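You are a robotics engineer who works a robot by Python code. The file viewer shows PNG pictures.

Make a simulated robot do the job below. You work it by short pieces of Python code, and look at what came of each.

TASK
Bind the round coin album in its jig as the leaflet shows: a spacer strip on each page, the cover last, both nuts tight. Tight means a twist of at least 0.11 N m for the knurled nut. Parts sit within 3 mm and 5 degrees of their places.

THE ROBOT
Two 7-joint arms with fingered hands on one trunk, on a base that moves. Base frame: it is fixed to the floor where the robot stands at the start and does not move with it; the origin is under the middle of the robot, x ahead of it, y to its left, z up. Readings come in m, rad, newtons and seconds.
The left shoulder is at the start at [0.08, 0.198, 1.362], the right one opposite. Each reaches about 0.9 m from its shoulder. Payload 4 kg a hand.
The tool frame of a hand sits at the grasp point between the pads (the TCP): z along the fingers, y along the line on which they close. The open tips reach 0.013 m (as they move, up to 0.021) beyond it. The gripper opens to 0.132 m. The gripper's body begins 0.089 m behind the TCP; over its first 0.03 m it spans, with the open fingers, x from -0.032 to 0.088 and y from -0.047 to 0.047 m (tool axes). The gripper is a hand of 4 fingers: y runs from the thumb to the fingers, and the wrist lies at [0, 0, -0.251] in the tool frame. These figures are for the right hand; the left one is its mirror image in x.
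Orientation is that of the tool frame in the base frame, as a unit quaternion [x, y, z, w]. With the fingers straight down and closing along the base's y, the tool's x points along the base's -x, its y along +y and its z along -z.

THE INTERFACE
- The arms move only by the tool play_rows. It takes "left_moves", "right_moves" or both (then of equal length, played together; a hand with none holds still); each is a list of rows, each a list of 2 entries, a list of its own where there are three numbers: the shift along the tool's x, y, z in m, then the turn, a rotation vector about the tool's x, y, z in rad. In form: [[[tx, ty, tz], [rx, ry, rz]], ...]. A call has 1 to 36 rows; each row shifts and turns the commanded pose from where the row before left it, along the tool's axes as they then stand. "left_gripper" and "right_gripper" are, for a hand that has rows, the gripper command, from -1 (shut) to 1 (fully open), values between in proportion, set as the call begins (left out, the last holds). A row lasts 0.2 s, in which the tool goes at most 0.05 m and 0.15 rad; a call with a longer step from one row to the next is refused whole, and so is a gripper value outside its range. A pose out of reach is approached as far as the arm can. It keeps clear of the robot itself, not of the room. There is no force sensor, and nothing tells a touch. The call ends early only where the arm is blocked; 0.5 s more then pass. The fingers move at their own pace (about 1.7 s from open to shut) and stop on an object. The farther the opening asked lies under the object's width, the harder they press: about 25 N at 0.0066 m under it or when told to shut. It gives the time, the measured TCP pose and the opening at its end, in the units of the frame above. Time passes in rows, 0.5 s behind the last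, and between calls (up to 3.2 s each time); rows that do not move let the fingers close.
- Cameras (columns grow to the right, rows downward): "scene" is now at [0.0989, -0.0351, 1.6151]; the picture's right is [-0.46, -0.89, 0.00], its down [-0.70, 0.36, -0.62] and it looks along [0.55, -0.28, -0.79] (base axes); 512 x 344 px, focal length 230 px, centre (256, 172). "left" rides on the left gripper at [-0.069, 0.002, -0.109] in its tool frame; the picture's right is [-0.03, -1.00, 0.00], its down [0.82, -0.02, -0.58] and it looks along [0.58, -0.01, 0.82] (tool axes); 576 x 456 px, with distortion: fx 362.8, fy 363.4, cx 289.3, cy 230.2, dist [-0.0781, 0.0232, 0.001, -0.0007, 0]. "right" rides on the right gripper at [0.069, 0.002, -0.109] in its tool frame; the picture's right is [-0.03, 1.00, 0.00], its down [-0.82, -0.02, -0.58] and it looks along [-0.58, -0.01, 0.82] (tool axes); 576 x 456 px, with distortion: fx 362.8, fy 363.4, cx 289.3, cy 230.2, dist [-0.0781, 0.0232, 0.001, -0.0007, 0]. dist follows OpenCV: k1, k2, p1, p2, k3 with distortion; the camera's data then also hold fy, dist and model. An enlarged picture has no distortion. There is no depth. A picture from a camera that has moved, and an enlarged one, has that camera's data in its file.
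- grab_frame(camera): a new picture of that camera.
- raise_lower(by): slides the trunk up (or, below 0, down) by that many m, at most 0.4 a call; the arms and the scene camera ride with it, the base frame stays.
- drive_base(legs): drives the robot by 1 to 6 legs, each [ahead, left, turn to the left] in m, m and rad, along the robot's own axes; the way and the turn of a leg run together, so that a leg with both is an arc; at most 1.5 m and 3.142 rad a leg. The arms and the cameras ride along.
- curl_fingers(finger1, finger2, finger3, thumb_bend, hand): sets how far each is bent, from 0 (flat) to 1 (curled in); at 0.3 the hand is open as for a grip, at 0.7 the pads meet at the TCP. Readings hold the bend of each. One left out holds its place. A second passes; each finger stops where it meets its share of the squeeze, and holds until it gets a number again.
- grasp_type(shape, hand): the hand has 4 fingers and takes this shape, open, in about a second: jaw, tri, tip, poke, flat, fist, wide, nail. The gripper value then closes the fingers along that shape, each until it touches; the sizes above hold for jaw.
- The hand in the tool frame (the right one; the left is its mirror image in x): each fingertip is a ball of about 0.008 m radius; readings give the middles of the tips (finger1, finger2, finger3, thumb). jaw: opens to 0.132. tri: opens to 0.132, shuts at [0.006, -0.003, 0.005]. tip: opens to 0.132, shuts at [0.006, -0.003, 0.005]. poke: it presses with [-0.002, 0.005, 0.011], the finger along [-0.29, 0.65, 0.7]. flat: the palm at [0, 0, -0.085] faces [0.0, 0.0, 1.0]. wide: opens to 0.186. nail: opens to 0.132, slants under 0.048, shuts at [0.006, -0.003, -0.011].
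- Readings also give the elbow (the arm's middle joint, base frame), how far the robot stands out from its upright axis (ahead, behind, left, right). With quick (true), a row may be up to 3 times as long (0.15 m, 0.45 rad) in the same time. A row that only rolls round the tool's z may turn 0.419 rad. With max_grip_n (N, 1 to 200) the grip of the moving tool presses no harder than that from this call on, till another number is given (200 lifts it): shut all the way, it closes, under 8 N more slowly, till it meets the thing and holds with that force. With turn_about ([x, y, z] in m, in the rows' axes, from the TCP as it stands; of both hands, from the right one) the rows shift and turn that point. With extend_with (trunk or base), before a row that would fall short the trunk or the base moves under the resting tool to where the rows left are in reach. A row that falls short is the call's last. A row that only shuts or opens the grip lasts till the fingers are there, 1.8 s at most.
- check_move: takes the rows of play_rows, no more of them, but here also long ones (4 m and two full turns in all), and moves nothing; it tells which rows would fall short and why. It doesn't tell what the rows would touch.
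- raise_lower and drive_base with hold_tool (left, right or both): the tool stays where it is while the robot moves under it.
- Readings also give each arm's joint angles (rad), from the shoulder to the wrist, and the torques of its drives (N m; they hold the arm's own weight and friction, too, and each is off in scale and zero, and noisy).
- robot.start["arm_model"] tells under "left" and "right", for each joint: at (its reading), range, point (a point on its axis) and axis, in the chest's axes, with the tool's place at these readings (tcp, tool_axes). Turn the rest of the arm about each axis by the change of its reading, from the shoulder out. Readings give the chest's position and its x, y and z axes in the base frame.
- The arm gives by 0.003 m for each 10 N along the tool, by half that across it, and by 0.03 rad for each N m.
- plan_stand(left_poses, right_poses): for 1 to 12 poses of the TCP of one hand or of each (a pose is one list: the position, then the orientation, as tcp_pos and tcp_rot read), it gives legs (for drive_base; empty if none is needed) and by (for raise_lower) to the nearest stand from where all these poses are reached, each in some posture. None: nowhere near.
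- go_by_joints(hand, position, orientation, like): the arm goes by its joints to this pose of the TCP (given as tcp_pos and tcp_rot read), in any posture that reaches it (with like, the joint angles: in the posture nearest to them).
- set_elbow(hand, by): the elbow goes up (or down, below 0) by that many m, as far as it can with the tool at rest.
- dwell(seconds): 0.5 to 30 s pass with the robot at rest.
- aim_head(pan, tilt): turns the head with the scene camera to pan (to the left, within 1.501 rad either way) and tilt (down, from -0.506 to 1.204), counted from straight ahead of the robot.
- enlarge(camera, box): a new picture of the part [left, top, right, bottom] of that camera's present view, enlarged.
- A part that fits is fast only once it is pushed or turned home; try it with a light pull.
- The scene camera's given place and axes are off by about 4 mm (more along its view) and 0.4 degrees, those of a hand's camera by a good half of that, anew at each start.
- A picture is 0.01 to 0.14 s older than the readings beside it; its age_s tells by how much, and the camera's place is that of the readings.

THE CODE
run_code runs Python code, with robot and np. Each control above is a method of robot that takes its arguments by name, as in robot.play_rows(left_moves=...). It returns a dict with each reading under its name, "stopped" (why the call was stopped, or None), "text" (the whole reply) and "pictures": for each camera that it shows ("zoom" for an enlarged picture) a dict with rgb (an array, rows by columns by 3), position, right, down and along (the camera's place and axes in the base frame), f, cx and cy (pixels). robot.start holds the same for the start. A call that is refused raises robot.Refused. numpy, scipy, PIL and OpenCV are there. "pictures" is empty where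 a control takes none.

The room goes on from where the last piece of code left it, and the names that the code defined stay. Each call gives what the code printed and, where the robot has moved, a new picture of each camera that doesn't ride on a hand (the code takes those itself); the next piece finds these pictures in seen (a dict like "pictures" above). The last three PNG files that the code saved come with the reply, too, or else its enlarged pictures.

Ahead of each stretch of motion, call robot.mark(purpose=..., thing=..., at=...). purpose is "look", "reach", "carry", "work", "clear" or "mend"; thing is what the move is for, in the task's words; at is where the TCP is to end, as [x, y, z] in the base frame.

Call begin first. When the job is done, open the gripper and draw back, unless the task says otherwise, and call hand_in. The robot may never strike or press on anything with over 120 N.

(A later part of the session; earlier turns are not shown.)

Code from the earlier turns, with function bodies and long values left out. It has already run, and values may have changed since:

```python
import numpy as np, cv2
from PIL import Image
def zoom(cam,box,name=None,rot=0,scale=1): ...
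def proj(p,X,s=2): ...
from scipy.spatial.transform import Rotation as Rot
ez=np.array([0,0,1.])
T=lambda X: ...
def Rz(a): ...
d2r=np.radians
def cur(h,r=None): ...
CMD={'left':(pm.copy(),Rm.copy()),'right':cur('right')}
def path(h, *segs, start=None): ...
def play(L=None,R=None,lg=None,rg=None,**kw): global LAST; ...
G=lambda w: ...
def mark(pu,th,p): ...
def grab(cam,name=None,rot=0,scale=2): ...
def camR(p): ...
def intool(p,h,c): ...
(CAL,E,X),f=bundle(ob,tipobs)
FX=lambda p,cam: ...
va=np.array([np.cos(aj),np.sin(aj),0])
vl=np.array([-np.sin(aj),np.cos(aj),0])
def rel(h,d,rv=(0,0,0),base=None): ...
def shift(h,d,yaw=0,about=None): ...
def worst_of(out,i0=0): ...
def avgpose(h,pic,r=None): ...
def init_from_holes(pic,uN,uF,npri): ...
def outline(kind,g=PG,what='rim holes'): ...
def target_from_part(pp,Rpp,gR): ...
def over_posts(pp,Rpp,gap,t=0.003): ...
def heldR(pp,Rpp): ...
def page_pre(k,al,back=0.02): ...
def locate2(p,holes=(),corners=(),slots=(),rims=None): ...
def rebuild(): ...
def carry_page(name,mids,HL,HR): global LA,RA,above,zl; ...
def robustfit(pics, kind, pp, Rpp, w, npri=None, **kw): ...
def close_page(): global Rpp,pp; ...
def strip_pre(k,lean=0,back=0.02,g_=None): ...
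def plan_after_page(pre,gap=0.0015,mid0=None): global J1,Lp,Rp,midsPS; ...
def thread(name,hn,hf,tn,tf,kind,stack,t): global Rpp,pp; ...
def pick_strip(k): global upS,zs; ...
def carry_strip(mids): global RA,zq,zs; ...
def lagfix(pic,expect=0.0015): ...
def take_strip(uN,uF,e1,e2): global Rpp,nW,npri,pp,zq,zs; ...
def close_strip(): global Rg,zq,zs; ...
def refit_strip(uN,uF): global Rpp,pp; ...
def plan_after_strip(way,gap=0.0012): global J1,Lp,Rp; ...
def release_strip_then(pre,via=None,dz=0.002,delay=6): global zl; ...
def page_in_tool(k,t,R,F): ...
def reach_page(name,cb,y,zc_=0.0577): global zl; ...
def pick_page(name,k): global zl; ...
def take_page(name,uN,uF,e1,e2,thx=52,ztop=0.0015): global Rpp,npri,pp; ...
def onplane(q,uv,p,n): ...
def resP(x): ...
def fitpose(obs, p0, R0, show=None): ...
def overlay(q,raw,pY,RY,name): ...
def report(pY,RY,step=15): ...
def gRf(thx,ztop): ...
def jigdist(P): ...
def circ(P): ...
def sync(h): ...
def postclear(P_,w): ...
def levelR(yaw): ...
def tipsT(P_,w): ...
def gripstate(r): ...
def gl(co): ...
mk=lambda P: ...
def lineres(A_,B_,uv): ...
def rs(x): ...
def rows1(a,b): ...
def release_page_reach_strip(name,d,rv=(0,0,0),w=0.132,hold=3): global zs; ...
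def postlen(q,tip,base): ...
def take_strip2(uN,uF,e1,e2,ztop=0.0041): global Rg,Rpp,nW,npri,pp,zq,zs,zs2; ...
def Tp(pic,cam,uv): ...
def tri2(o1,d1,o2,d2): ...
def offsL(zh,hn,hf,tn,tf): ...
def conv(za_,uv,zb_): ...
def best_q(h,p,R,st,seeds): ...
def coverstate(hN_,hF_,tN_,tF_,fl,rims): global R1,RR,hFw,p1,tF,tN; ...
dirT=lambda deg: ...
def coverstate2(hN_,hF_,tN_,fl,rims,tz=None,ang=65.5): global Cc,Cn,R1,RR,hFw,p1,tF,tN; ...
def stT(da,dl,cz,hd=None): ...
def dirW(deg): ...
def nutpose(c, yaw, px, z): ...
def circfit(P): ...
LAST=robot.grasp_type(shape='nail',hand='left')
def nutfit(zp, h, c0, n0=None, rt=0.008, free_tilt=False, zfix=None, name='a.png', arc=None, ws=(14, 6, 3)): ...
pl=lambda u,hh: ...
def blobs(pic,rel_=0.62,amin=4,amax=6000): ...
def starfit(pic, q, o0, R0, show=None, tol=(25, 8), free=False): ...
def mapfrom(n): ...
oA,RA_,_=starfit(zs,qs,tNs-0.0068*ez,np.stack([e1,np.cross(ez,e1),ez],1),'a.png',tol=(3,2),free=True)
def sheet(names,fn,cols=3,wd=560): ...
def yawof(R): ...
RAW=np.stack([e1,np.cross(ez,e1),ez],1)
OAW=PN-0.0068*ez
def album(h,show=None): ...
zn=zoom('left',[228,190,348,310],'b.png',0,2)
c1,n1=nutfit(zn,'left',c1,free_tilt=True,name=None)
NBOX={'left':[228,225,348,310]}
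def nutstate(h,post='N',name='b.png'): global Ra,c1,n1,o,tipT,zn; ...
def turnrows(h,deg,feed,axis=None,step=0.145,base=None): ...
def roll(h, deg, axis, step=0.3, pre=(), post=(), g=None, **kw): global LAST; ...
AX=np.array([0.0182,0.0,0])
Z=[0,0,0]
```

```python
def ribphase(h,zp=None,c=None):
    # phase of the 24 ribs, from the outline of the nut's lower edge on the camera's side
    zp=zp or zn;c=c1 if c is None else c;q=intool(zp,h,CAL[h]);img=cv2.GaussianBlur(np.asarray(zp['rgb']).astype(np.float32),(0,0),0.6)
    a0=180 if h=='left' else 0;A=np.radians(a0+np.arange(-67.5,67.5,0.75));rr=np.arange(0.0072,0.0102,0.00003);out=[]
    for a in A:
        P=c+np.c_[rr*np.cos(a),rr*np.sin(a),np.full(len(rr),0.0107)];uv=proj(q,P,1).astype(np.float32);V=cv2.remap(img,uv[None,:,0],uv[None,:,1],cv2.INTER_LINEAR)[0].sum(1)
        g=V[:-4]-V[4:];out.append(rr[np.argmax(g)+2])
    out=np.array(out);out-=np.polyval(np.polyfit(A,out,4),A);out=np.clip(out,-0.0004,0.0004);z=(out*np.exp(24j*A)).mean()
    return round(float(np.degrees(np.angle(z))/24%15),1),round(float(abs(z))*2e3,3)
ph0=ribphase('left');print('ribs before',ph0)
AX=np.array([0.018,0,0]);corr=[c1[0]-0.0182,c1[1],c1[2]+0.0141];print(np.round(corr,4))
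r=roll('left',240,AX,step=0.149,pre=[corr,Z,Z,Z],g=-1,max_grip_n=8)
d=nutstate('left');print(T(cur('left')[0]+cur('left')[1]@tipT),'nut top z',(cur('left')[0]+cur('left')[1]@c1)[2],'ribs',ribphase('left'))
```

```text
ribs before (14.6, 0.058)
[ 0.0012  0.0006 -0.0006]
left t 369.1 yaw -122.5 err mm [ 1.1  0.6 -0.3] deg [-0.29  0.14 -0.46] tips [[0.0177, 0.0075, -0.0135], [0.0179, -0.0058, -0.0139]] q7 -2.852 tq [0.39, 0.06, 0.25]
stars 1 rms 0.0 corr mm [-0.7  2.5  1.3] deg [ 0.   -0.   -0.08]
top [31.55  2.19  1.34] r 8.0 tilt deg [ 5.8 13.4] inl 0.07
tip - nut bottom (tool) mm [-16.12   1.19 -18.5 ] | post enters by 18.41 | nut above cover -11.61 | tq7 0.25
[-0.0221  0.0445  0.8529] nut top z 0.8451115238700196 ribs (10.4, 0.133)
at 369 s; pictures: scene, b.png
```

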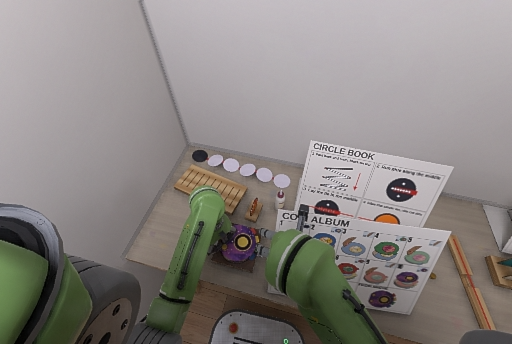

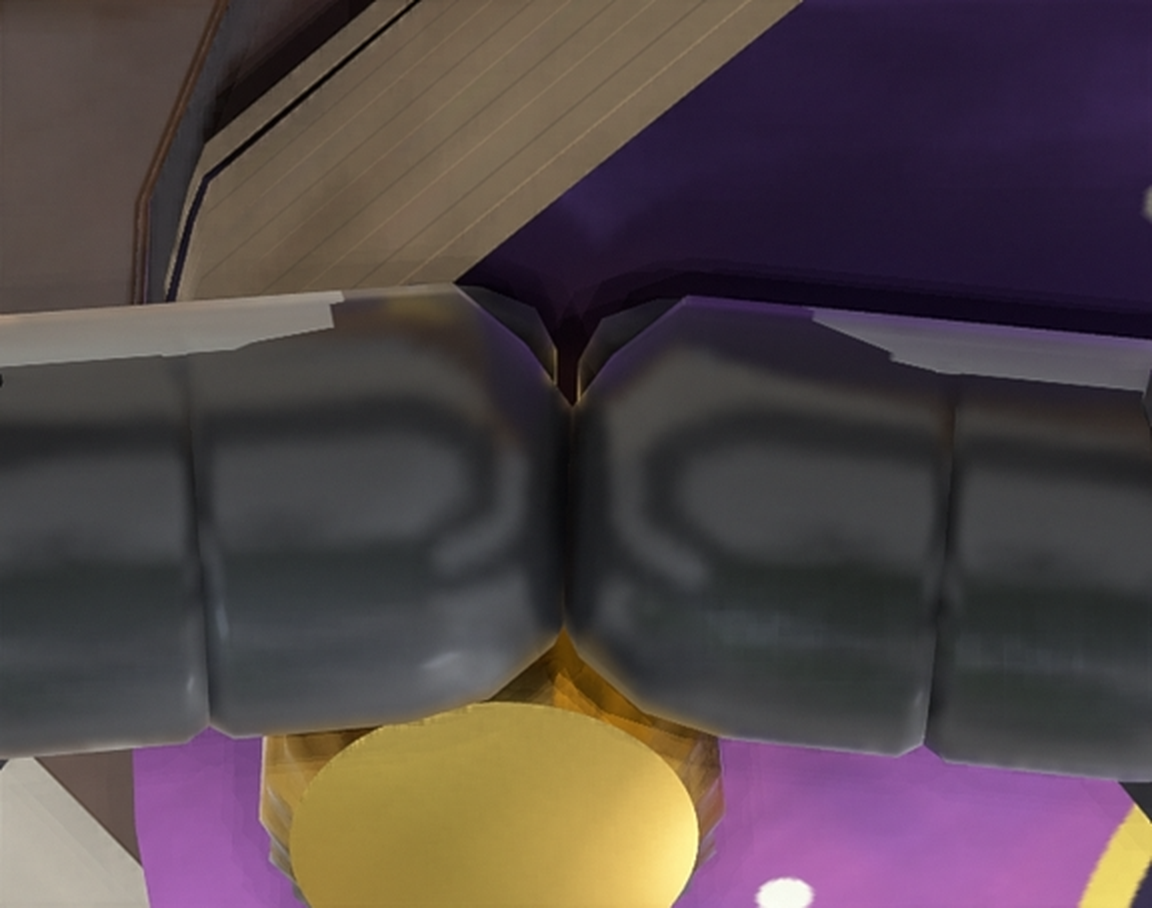

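```python
Lg=grab('left','a.png');zs=zoom('scene',[205,215,275,275],'b.png',0,2);Rg3=grab('right','c.png')
```

```text
at 369 s; pictures: a.png, b.png, c.png
```

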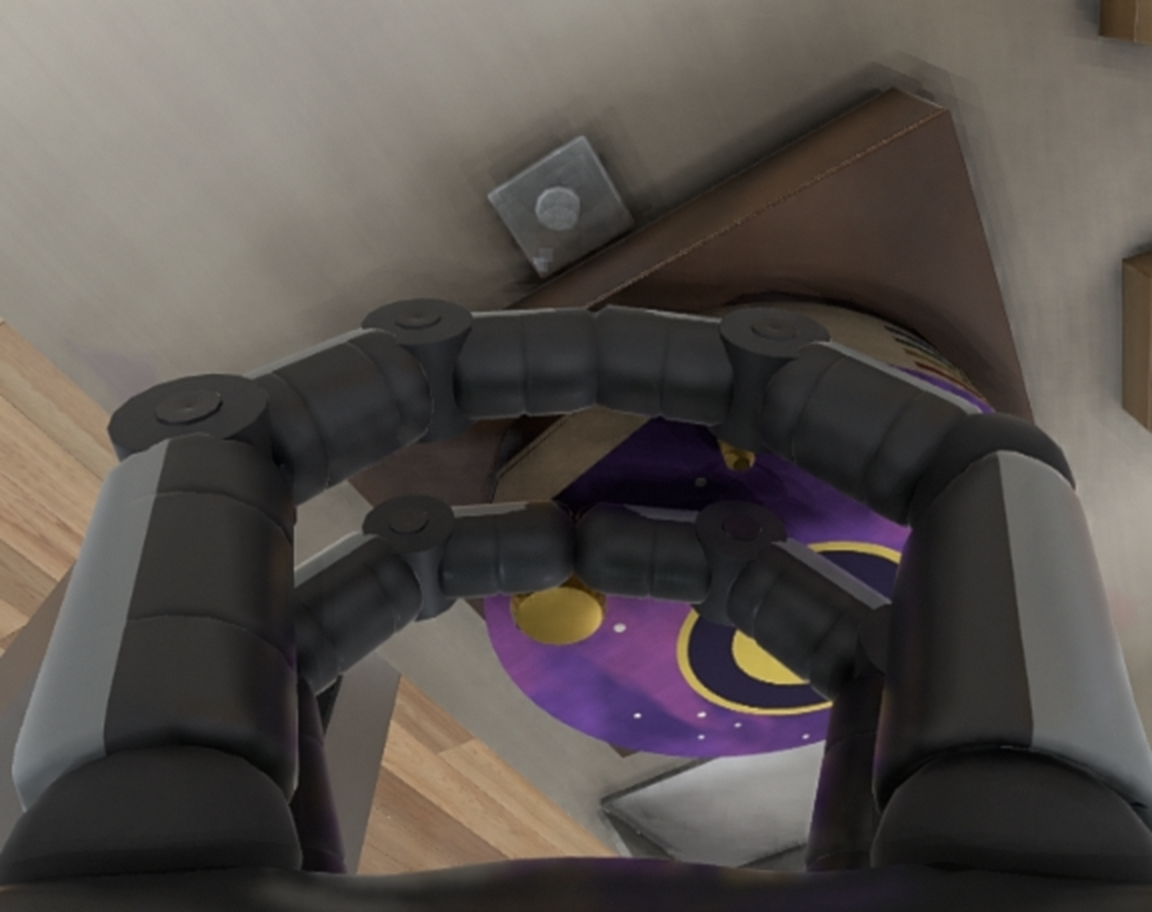

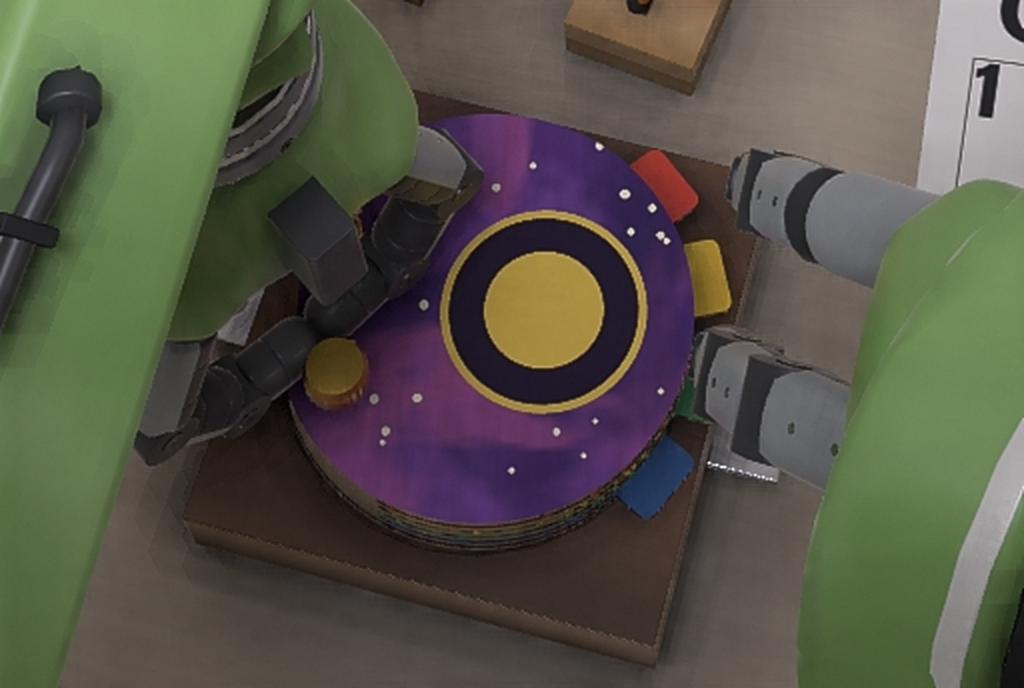

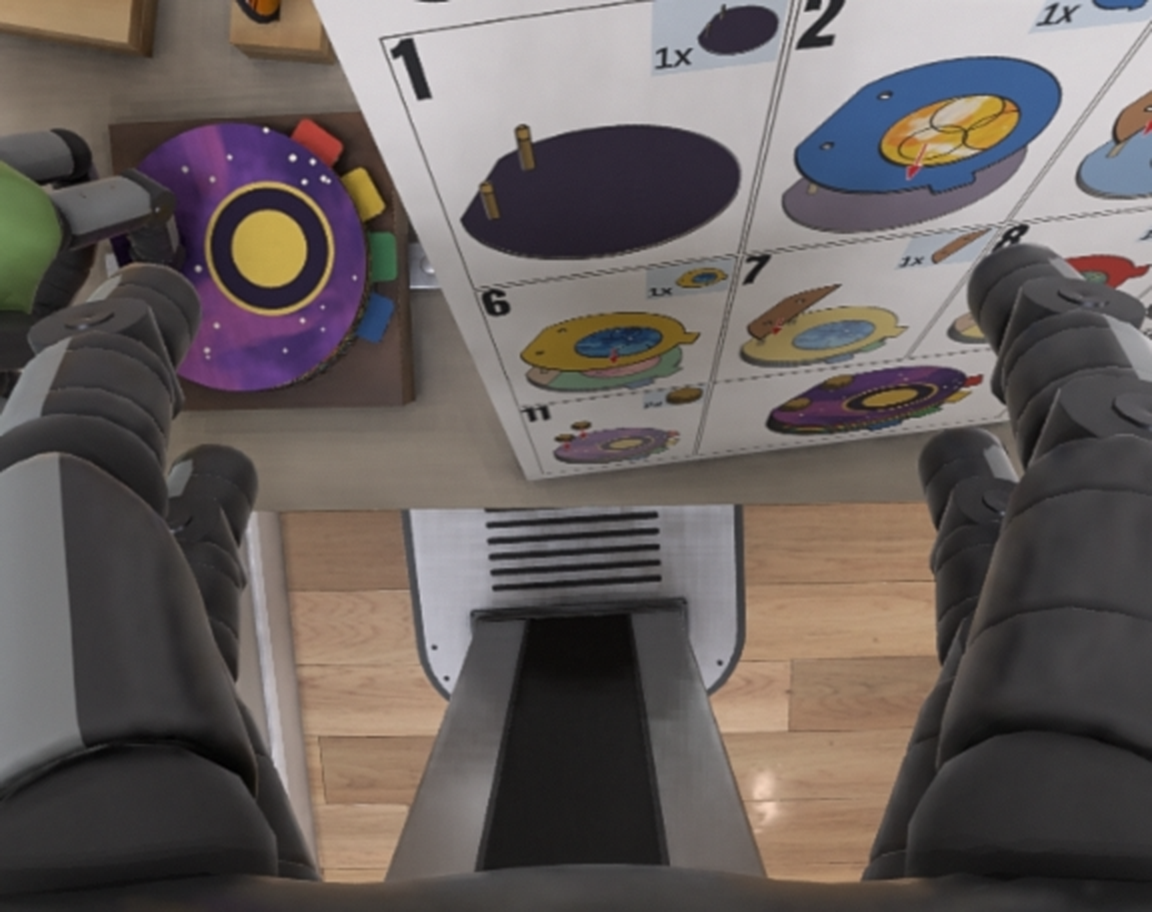

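```python
qs=FX(zs,'scene');cA=OAW+RAW@[0.022,-0.04,0]
best=None
import io,contextlib
for ang in range(6,24,2):
    Y=Rz(d2r(ang));b=io.StringIO()
    with contextlib.redirect_stdout(b):o_,R_,(ok,_)=starfit(zs,qs,cA+Y@(OAW-cA),Y@RAW,None,tol=(5,3,1.5),free=True)
    if best is None or ok.sum()>best[0]:best=(ok.sum(),o_,R_)
oS,RS,_=starfit(zs,qs,best[1],best[2],'a.png',tol=(2,1.5),free=True)
def arep(o_,R_,tag=''):print(tag,'near post base',T(o_),'centre',T(o_+R_@[0.022,-0.04,0]),'yaw',round(yawof(R_),2),'n (a,l) deg',np.round(np.degrees([R_[:,2]@va,R_[:,2]@vl]),2))
arep(oS,RS,'scene');arep(oA,RA_,'scene before')
t,R=cur('left');q=intool(Lg,'left',CAL['left']);o,Ra,_=starfit(Lg,q,R.T@(oS-0.002*ez-t),R.T@RS,'b.png',tol=(14,7,4),free=True);arep(t+R@o,R@Ra,'left')
zl=zoom('left',[225,195,345,330],'c.png',0,2)
```

```text
stars 12 rms 0.16 corr mm [-1.  -0.2  3. ] deg [0.74 0.35 0.2 ]
scene near post base [-0.0309  0.0333  0.8533] centre [-0.0007 -0.0009  0.8518] yaw 12.65 n (a,l) deg [ 0.85 -1.86]
scene before near post base [-0.0208  0.042   0.8507] centre [-0.0011  0.0008  0.8504] yaw -3.31 n (a,l) deg [-0.16 -0.53]
stars 7 rms 0.24 corr mm [-0.2 -0.1  0.5] deg [0.35 0.52 0.15]
left near post base [-0.0307  0.0334  0.8508] centre [-0.0004 -0.0007  0.8488] yaw 12.81 n (a,l) deg [ 1.43 -2.08]
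at 369 s; pictures: a.png, b.png, c.png
```

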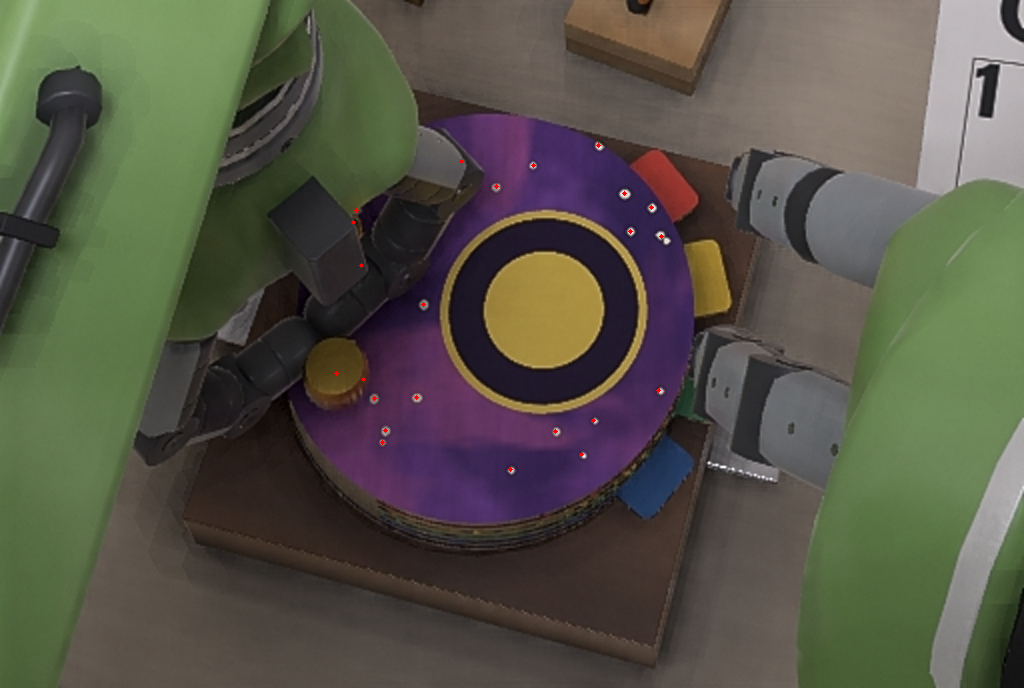

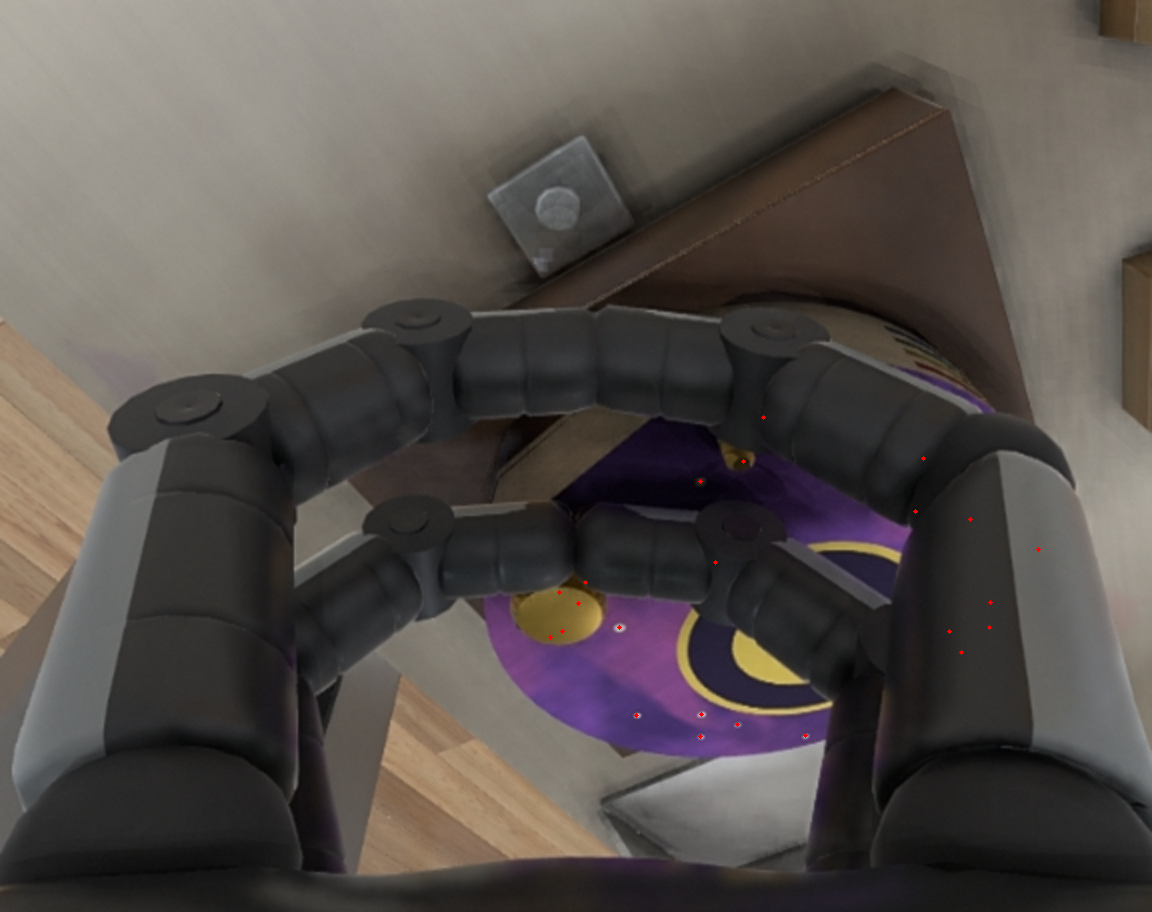

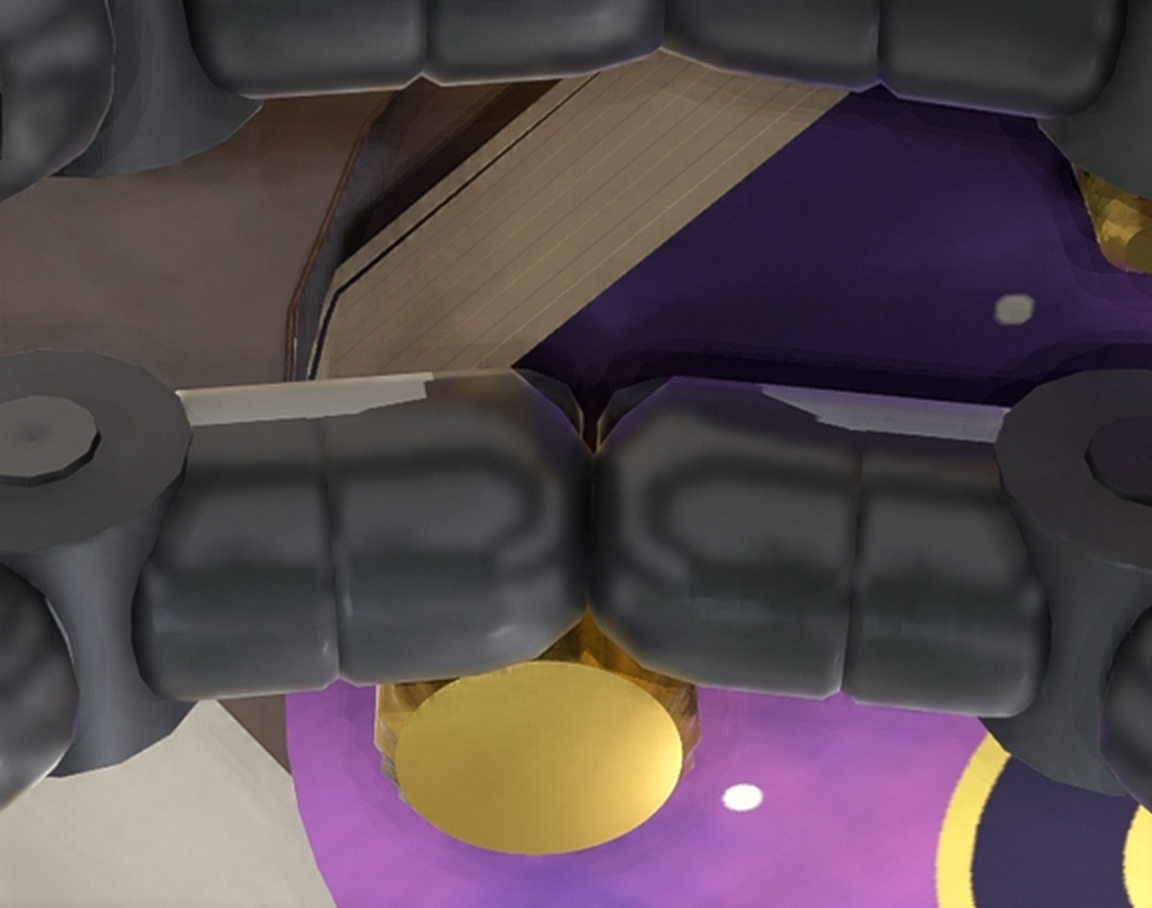

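```python
q=intool(zl,'left',CAL['left']);c0=onplane(q,(539,758),o+0.0115*Ra[:,2],Ra[:,2]);c1,n1=nutfit(zl,'left',c0,n0=Ra[:,2],free_tilt=True,name=None,ws=(10,5,3),arc=lambda a:(a<150)|(a>210))
print('nut top above cover mm',(c1-o)@Ra[:,2]*1e3,'off axis',np.round(Ra.T@(c1-o)*1e3,2))
nW=CMD['left'][0]+CMD['left'][1]@c1;print(T(nW))
K0=shift('left',[0,0,0.002]);K1=shift('left',[0,0,0.009]);K2=shift('left',[0,0,0.018])
HV=nutpose(nW,-20,0.018,K2[0][2])
Lp=[K0,K1,K2]+path(None,([HV],0.02,0.145),start=K2);print(len(Lp),T(HV[0]),'nails above nut top mm',(HV[0][2]+0.002-nW[2])*1e3)
assert HV[0][2]+0.002-nW[2]>0.002
mark('mend','album',HV[0]);r=play(Lp,lg=G(0.027),max_grip_n=200)
```

```text
top [ 32.49   3.13 -17.12] r 8.0 tilt deg [ 0.2 -0.2] inl 0.96
nut top above cover mm 12.758952447262649 off axis [-0.3  -0.14 12.76]
[-0.0312  0.0315  0.8637]
16 [-0.0481  0.0377  0.8646] nails above nut top mm 2.880275978661806
left T [-0.048   0.0376  0.8637] err mm [ 0.1 -0.1 -0.9] deg [-0.15 -0.07 -0.37] w 0.0252 q [-0.138, -0.995, 1.171, 1.587, 0.777, -2.196, -1.059]
t 372.8 chest [0.22, -0.0786, 1.3435]
at 373 s; pictures: scene
```

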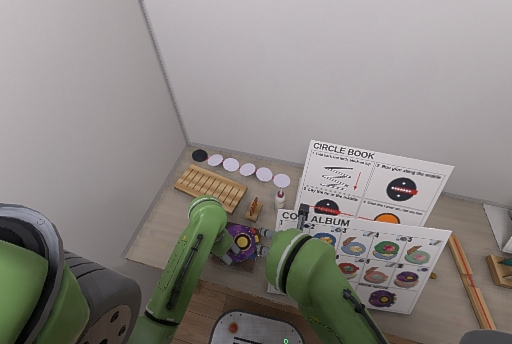

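```python
ALB=[oS-0.0025*ez,RS]
def album(h,show=None,free=True):
    pic=grab(h);q=intool(pic,h,CAL[h]);t,R=cur(h)
    o,Ra,_=starfit(pic,q,R.T@(ALB[0]-t),R.T@ALB[1],show,tol=(22,7,4),free=free);ALB[:]=[t+R@o,R@Ra];arep(*ALB);return o,Ra
o,Ra=album('left','a.png');zn=zoom('left',[228,200,348,300],'b.png',0,2)
c1,n1=nutfit(zn,'left',o+0.0115*Ra[:,2],n0=Ra[:,2],free_tilt=True,name='b.png',ws=(24,10,5,3));print('nut top in album frame mm',np.round(Ra.T@(c1-o)*1e3,2))
zs=zoom('scene',[205,215,275,275],'c.png',0,2)
```

```text
stars 15 rms 0.2 corr mm [-1.9  2.2  2.7] deg [-0.69 -0.16  1.39]
 near post base [-0.0334  0.0319  0.8482] centre [-0.0024 -0.0015  0.8472] yaw 14.03 n (a,l) deg [ 0.53 -1.23]
top [16.54  0.23  3.74] r 8.0 tilt deg [-0.1  0.4] inl 1.0
nut top in album frame mm [ 0.66 -0.2  11.84]
at 373 s; pictures: a.png, b.png, c.png
```

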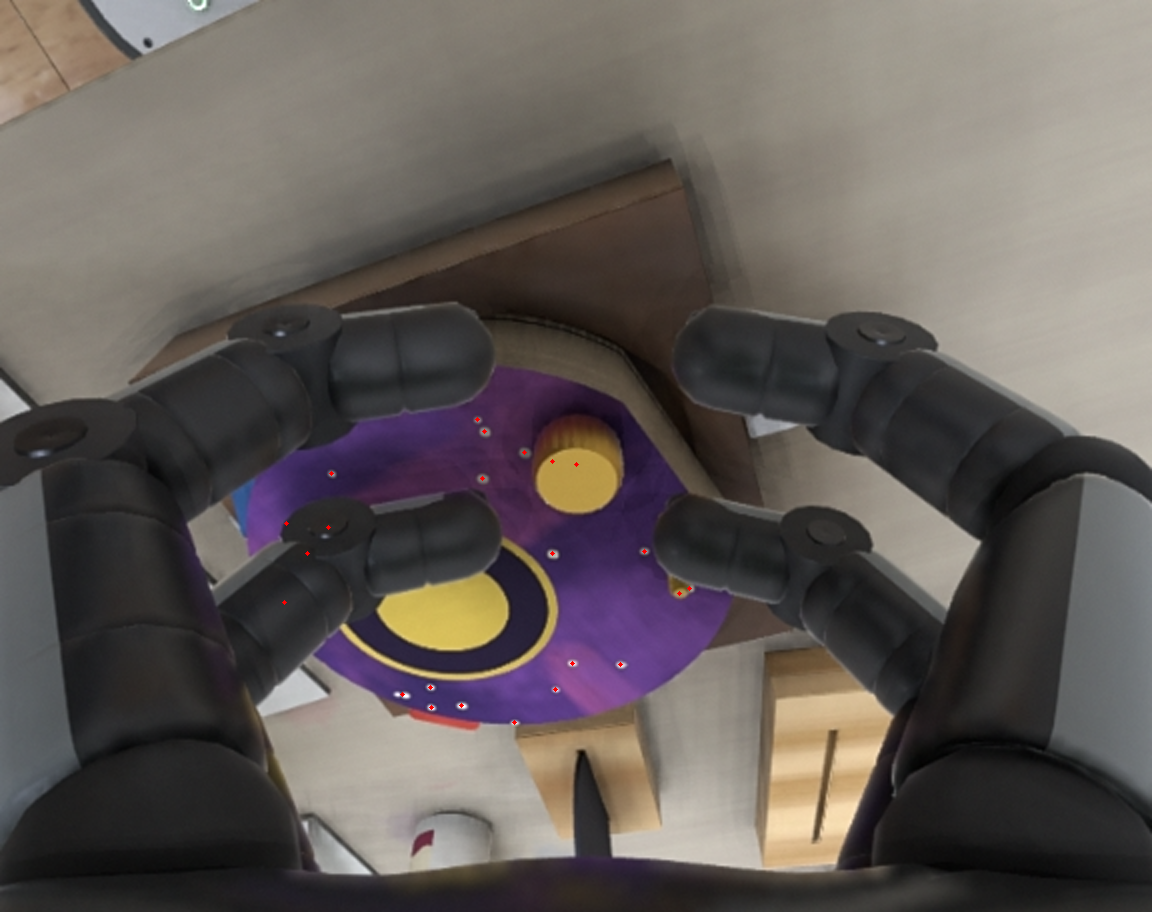

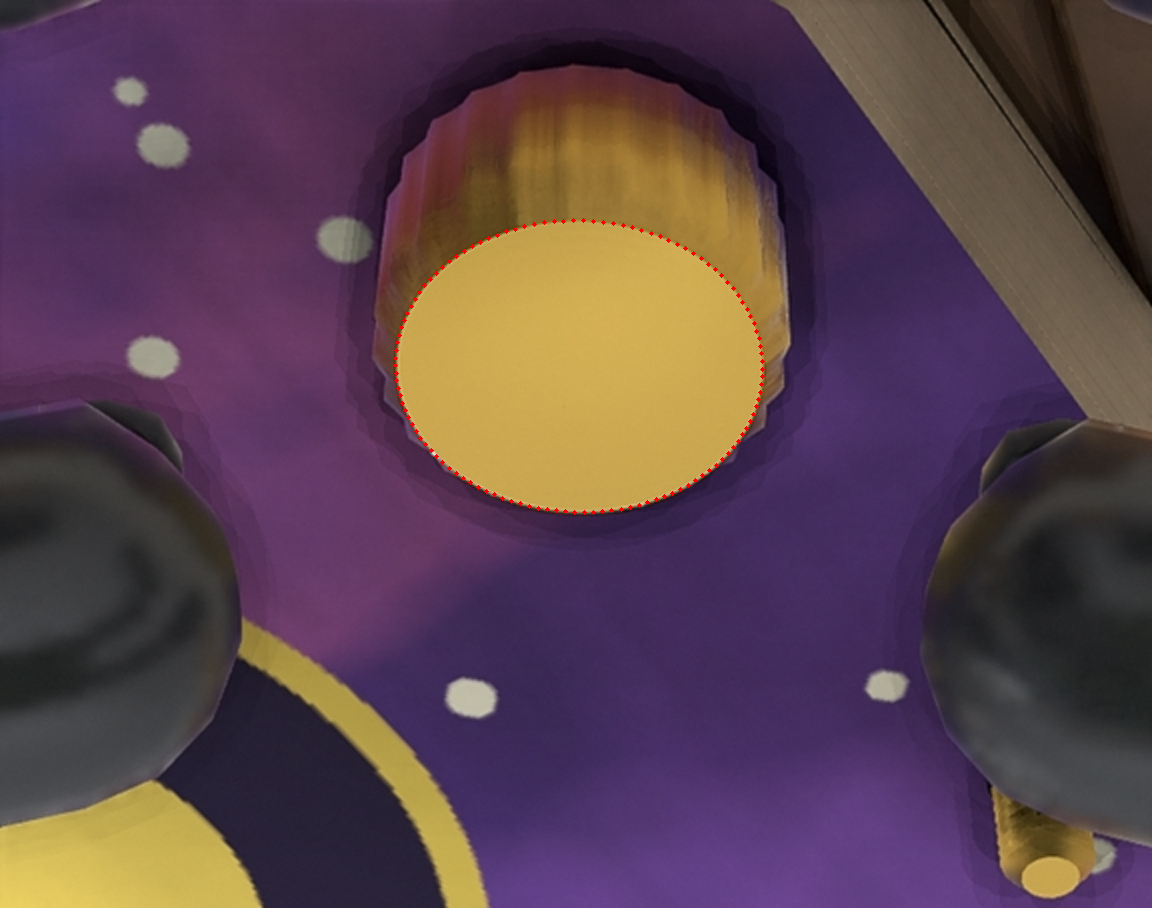

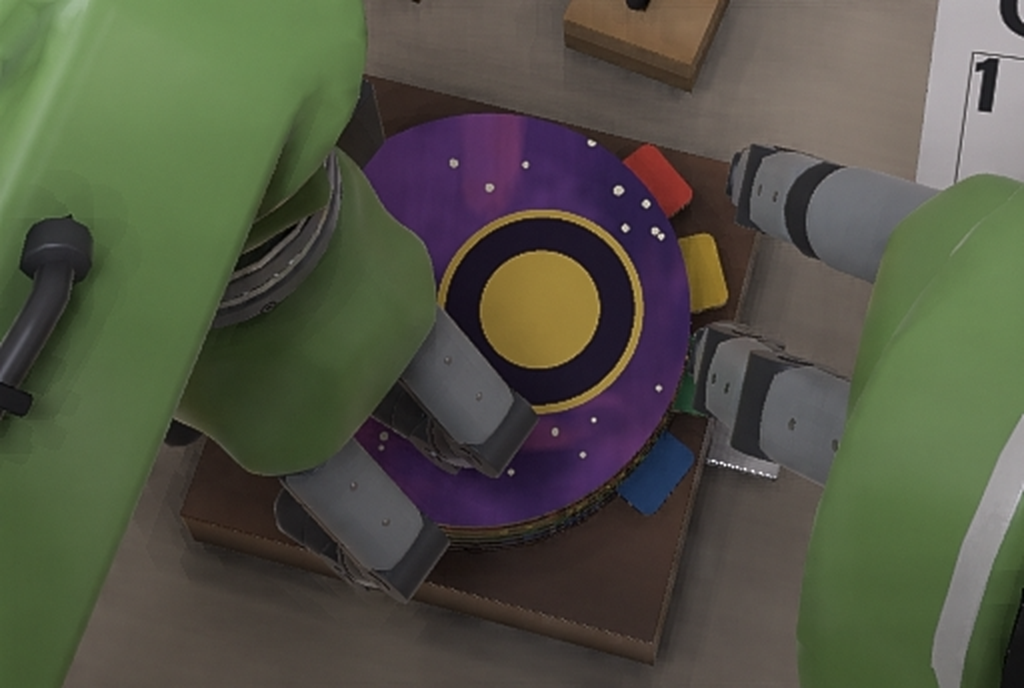

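```python
Lg=grab('left');qg=intool(Lg,'left',CAL['left']);t,R=cur('left');upT=R.T@ez
zc=zoom('left',[290,60,390,140],'a.png',0,2)
def ribphase(h,zp=None,c=None,show=None):
    zp=zp or zn;c=c1 if c is None else c;q=intool(zp,h,CAL[h]);img=cv2.GaussianBlur(np.asarray(zp['rgb']).astype(np.float32),(0,0),0.7);red=np.log(img[...,0]+6)
    a0=180 if h=='left' else 0;A=np.radians(a0+np.arange(-60,60,0.75));rr=np.arange(0.0076,0.0102,0.00002);out=[]
    for a in A:
        P=c+np.c_[rr*np.cos(a),rr*np.sin(a),np.full(len(rr),0.0107)];uv=proj(q,P,1).astype(np.float32);V=cv2.remap(red,uv[None,:,0],uv[None,:,1],cv2.INTER_LINEAR)[0]
        g=V[:-8]-V[8:];out.append(rr[np.argmax(g)+4])
    out=np.array(out);raw=out.copy()
    for _ in range(3):
        base=np.polyval(np.polyfit(A-A.mean(),out,4),A-A.mean());out=base+np.clip(out-base,-0.0002,0.0002)
    e=out-base;z=(e*np.exp(24j*A)).mean()
    if show:
        im=cv2.resize(np.asarray(zp['rgb']).astype(np.uint8),None,fx=2,fy=2,interpolation=cv2.INTER_CUBIC)
        for u in proj(q,c+np.c_[raw*np.cos(A),raw*np.sin(A),np.full(len(A),0.0107)]):cv2.circle(im,(int(u[0]),int(u[1])),1,(0,255,0),-1)
        Image.fromarray(im).save(show)
    return round(float(np.degrees(np.angle(z))/24%15),1),round(float(abs(z))*2e3,3)
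print(ribphase('left',show='b.png'))
q=intool(zn,'left',CAL['left'])
print([round(float(np.degrees(np.arctan2(*(onplane(q,u,c1-0.0107*n1,n1)-c1)[[1,0]]))%15),1) for u in[(432,120),(470,91),(521,72),(573,65),(626,69),(677,85),(722,110),(757,146)]])
for u in[(683,188),(671,159)]:print(T(t+R@onplane(qg,u,R.T@((0.8252 if u[1]>180 else 0.8)*ez-t),upT)))
```

```text
(12.0, 0.084)
[11.1, 11.0, 11.9, 11.7, 11.6, 11.8, 11.8, 12.2]
[-0.0709  0.0672  0.8252]
[-0.0709  0.0675  0.8   ]
at 373 s; pictures: a.png, b.png
```

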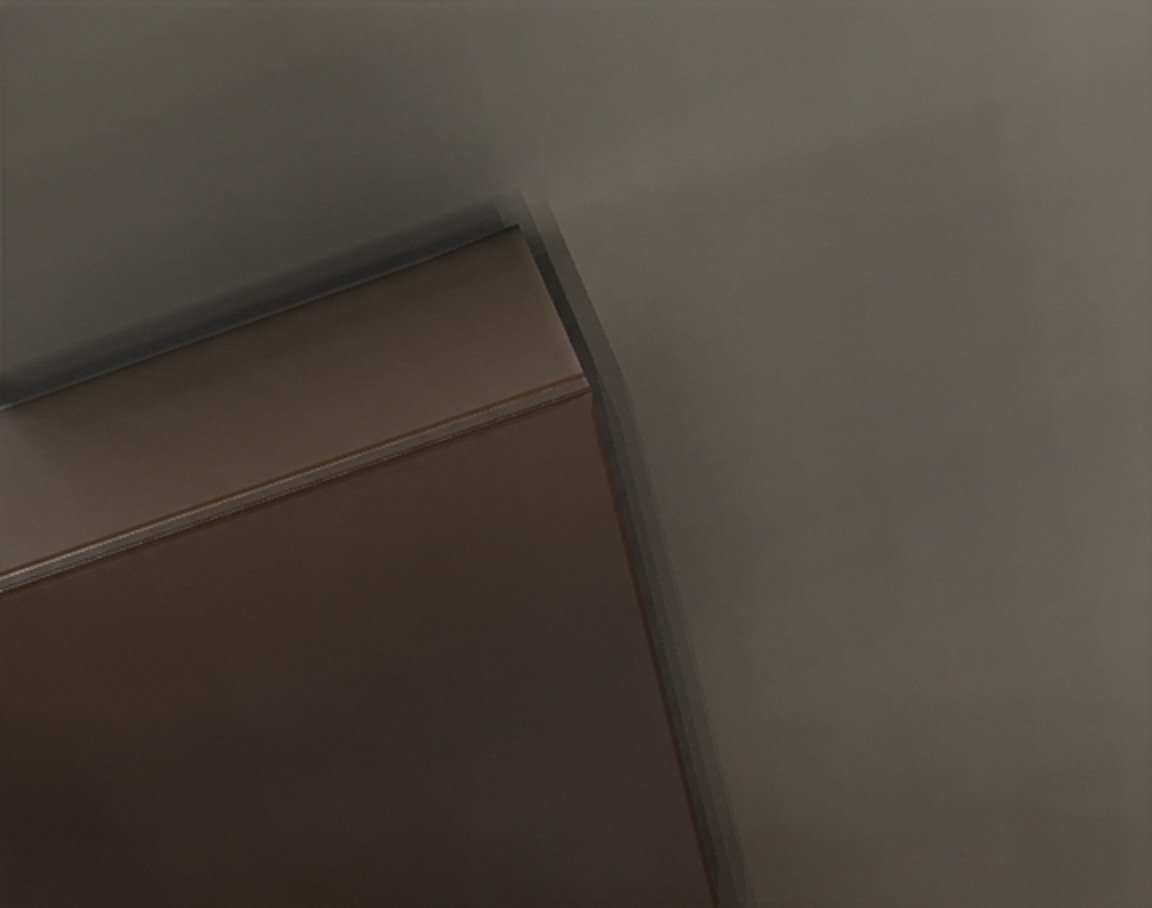

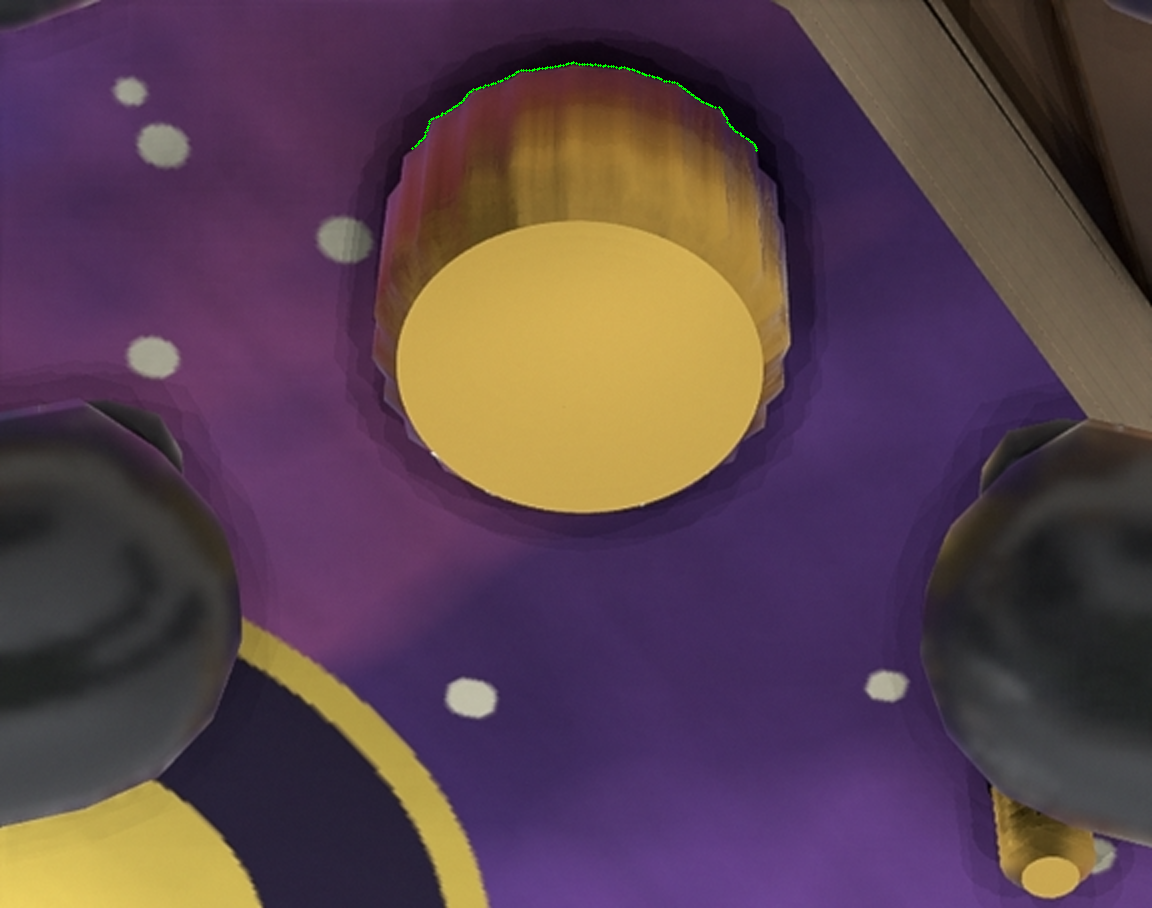

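```python
def nutstate(h,post='N',name='b.png',quiet=False):
    global c1,n1,zn,tipT,Ra,o,RIB
    o,Ra=album(h,free=False);ax0=o+Ra@np.array([0 if post=='N' else 0.044,0,0])
    zn=zoom(h,NBOX[h],name,0,2);c1,n1=nutfit(zn,h,ax0+HN*Ra[:,2],n0=Ra[:,2],free_tilt=False,name=None,ws=(24,10,5,3),arc=lambda a:(np.abs(np.sin(np.radians(a)))<0.96))
    u=Ra.T@(c1-ax0);RIB=ribphase(h);ya=np.degrees(np.arctan2(Ra[1,0],Ra[0,0]))
    print('nut top in album mm',np.round(u*1e3,2),'post in tool',np.round(ax0*1e3,2),'ribs tool',RIB,'ribs album',round((RIB[0]-ya)%15,1),'tq7',LAST[h+'_joint torques'][-1]);tipT=ax0;return u
HN=0.013
D1=rel('left',[0.0160-0.018,0.0003,0.009]);D2=rel('left',[0.0160-0.018,0.0003,0.0172])
mark('mend','album',D2[0]);r=play([D1,D2]);u=nutstate('left')
```

```text
left T [-0.0494  0.0392  0.8455] err mm [ 1.   0.8 -1.9] deg [-0.15 -0.07 -0.37] w 0.0252 q [-0.134, -0.977, 1.129, 1.571, 0.738, -2.133, -1.1]
t 373.6 chest [0.2193, -0.0793, 1.342]
stars 11 rms 0.27 corr mm [ 0.2 -1.1  1.1] deg [-0.02 -0.07  0.07]
 near post base [-0.0328  0.0329  0.8471] centre [-0.0018 -0.0006  0.8461] yaw 14.1 n (a,l) deg [ 0.46 -1.23]
top [ 18.38   0.11 -13.78] r 8.0 tilt deg [-0.  0.] inl 1.0
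nut top in album mm [ 0.48 -0.02 12.27] post in tool [17.76  0.15 -1.52] ribs tool (12.2, 0.05) ribs album 1.7 tq7 0.17
at 374 s; pictures: scene, b.png
```

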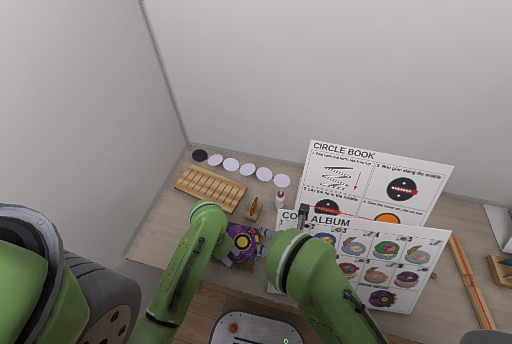

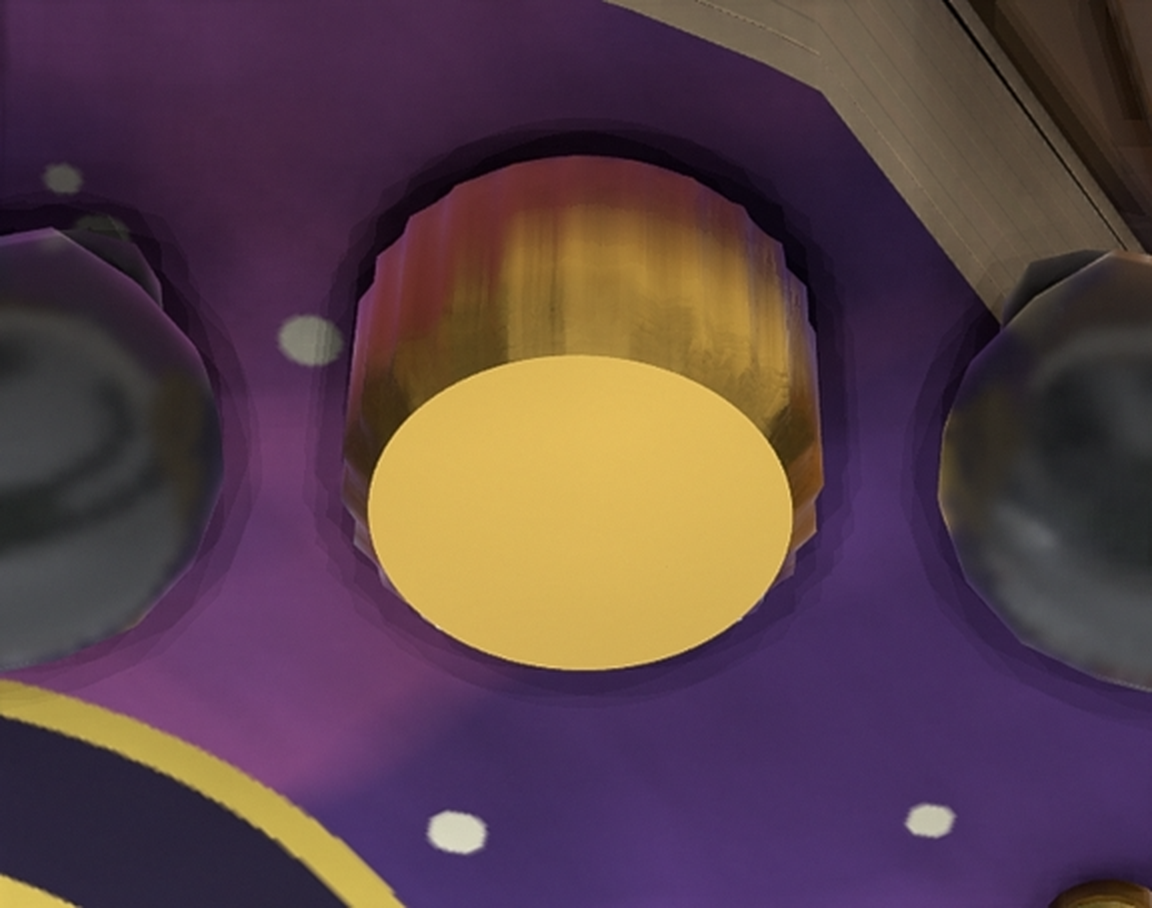

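```python
piv=CMD['left'][0]+CMD['left'][1]@(o+Ra@[0.022,-0.04,0])
Lp=[CMD['left']]*3+[shift('left',0.0007*va*k/5,-d2r(15.5)*k/5,piv) for k in range(1,6)];Lp+=[(Lp[-1][0]-0.0012*ez,Lp[-1][1])]
print(np.round(T(Lp[-1][0])-T(CMD['left'][0]),4));assert np.linalg.norm(Lp[-1][0]-CMD['left'][0])<0.025
mark('mend','album',Lp[-1][0]);r=play(Lp,lg=-1,max_grip_n=8);print(LAST['left_fingertips'])
Y=Rz(-d2r(15.5));cW=ALB[0]+ALB[1]@[0.022,-0.04,0];ALB[:]=[cW+Y@(ALB[0]-cW)-0.001*ez,Rz(d2r(-1.5)+np.arctan2(va[1],va[0]))]
album('left','a.png');u=nutstate('left');zs=zoom('scene',[205,215,275,275],'c.png',0,2)
```

```text
[ 0.013   0.0114 -0.0012]
left T [-0.038   0.0506  0.8446] err mm [-0.5  1.4 -1.6] deg [-0.2   0.1  -0.42] w 0.0043 q [-0.082, -0.902, 1.087, 1.569, 0.777, -2.192, -1.391]
t 380.5 chest [0.2205, -0.0782, 1.3394]
[[-0.0186, 0.0039, -0.011], [0.0176, 0.0156, -0.0109], [0.0173, -0.0141, -0.0121], [-0.0191, -0.0072, -0.0115]]
stars 10 rms 0.36 corr mm [-0.7  0.8 -1. ] deg [0.79 0.79 3.23]
 near post base [-0.0238  0.0397  0.8471] centre [-0.0006  0.0004  0.8462] yaw 1.73 n (a,l) deg [ 0.8  -0.79]
stars 10 rms 0.38 corr mm [ 0. -0.  0.] deg [-0.01 -0.   -0.01]
 near post base [-0.0238  0.0397  0.847 ] centre [-0.0006  0.0004  0.8462] yaw 1.72 n (a,l) deg [ 0.79 -0.78]
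top [ 18.42   0.32 -14.8 ] r 8.0 tilt deg [0. 0.] inl 0.99
nut top in album mm [ 0.3   0.01 12.42] post in tool [17.93  0.43 -2.39] ribs tool (8.2, 0.051) ribs album 0.8 tq7 0.24
at 381 s; pictures: scene, a.png, b.png, c.png
```

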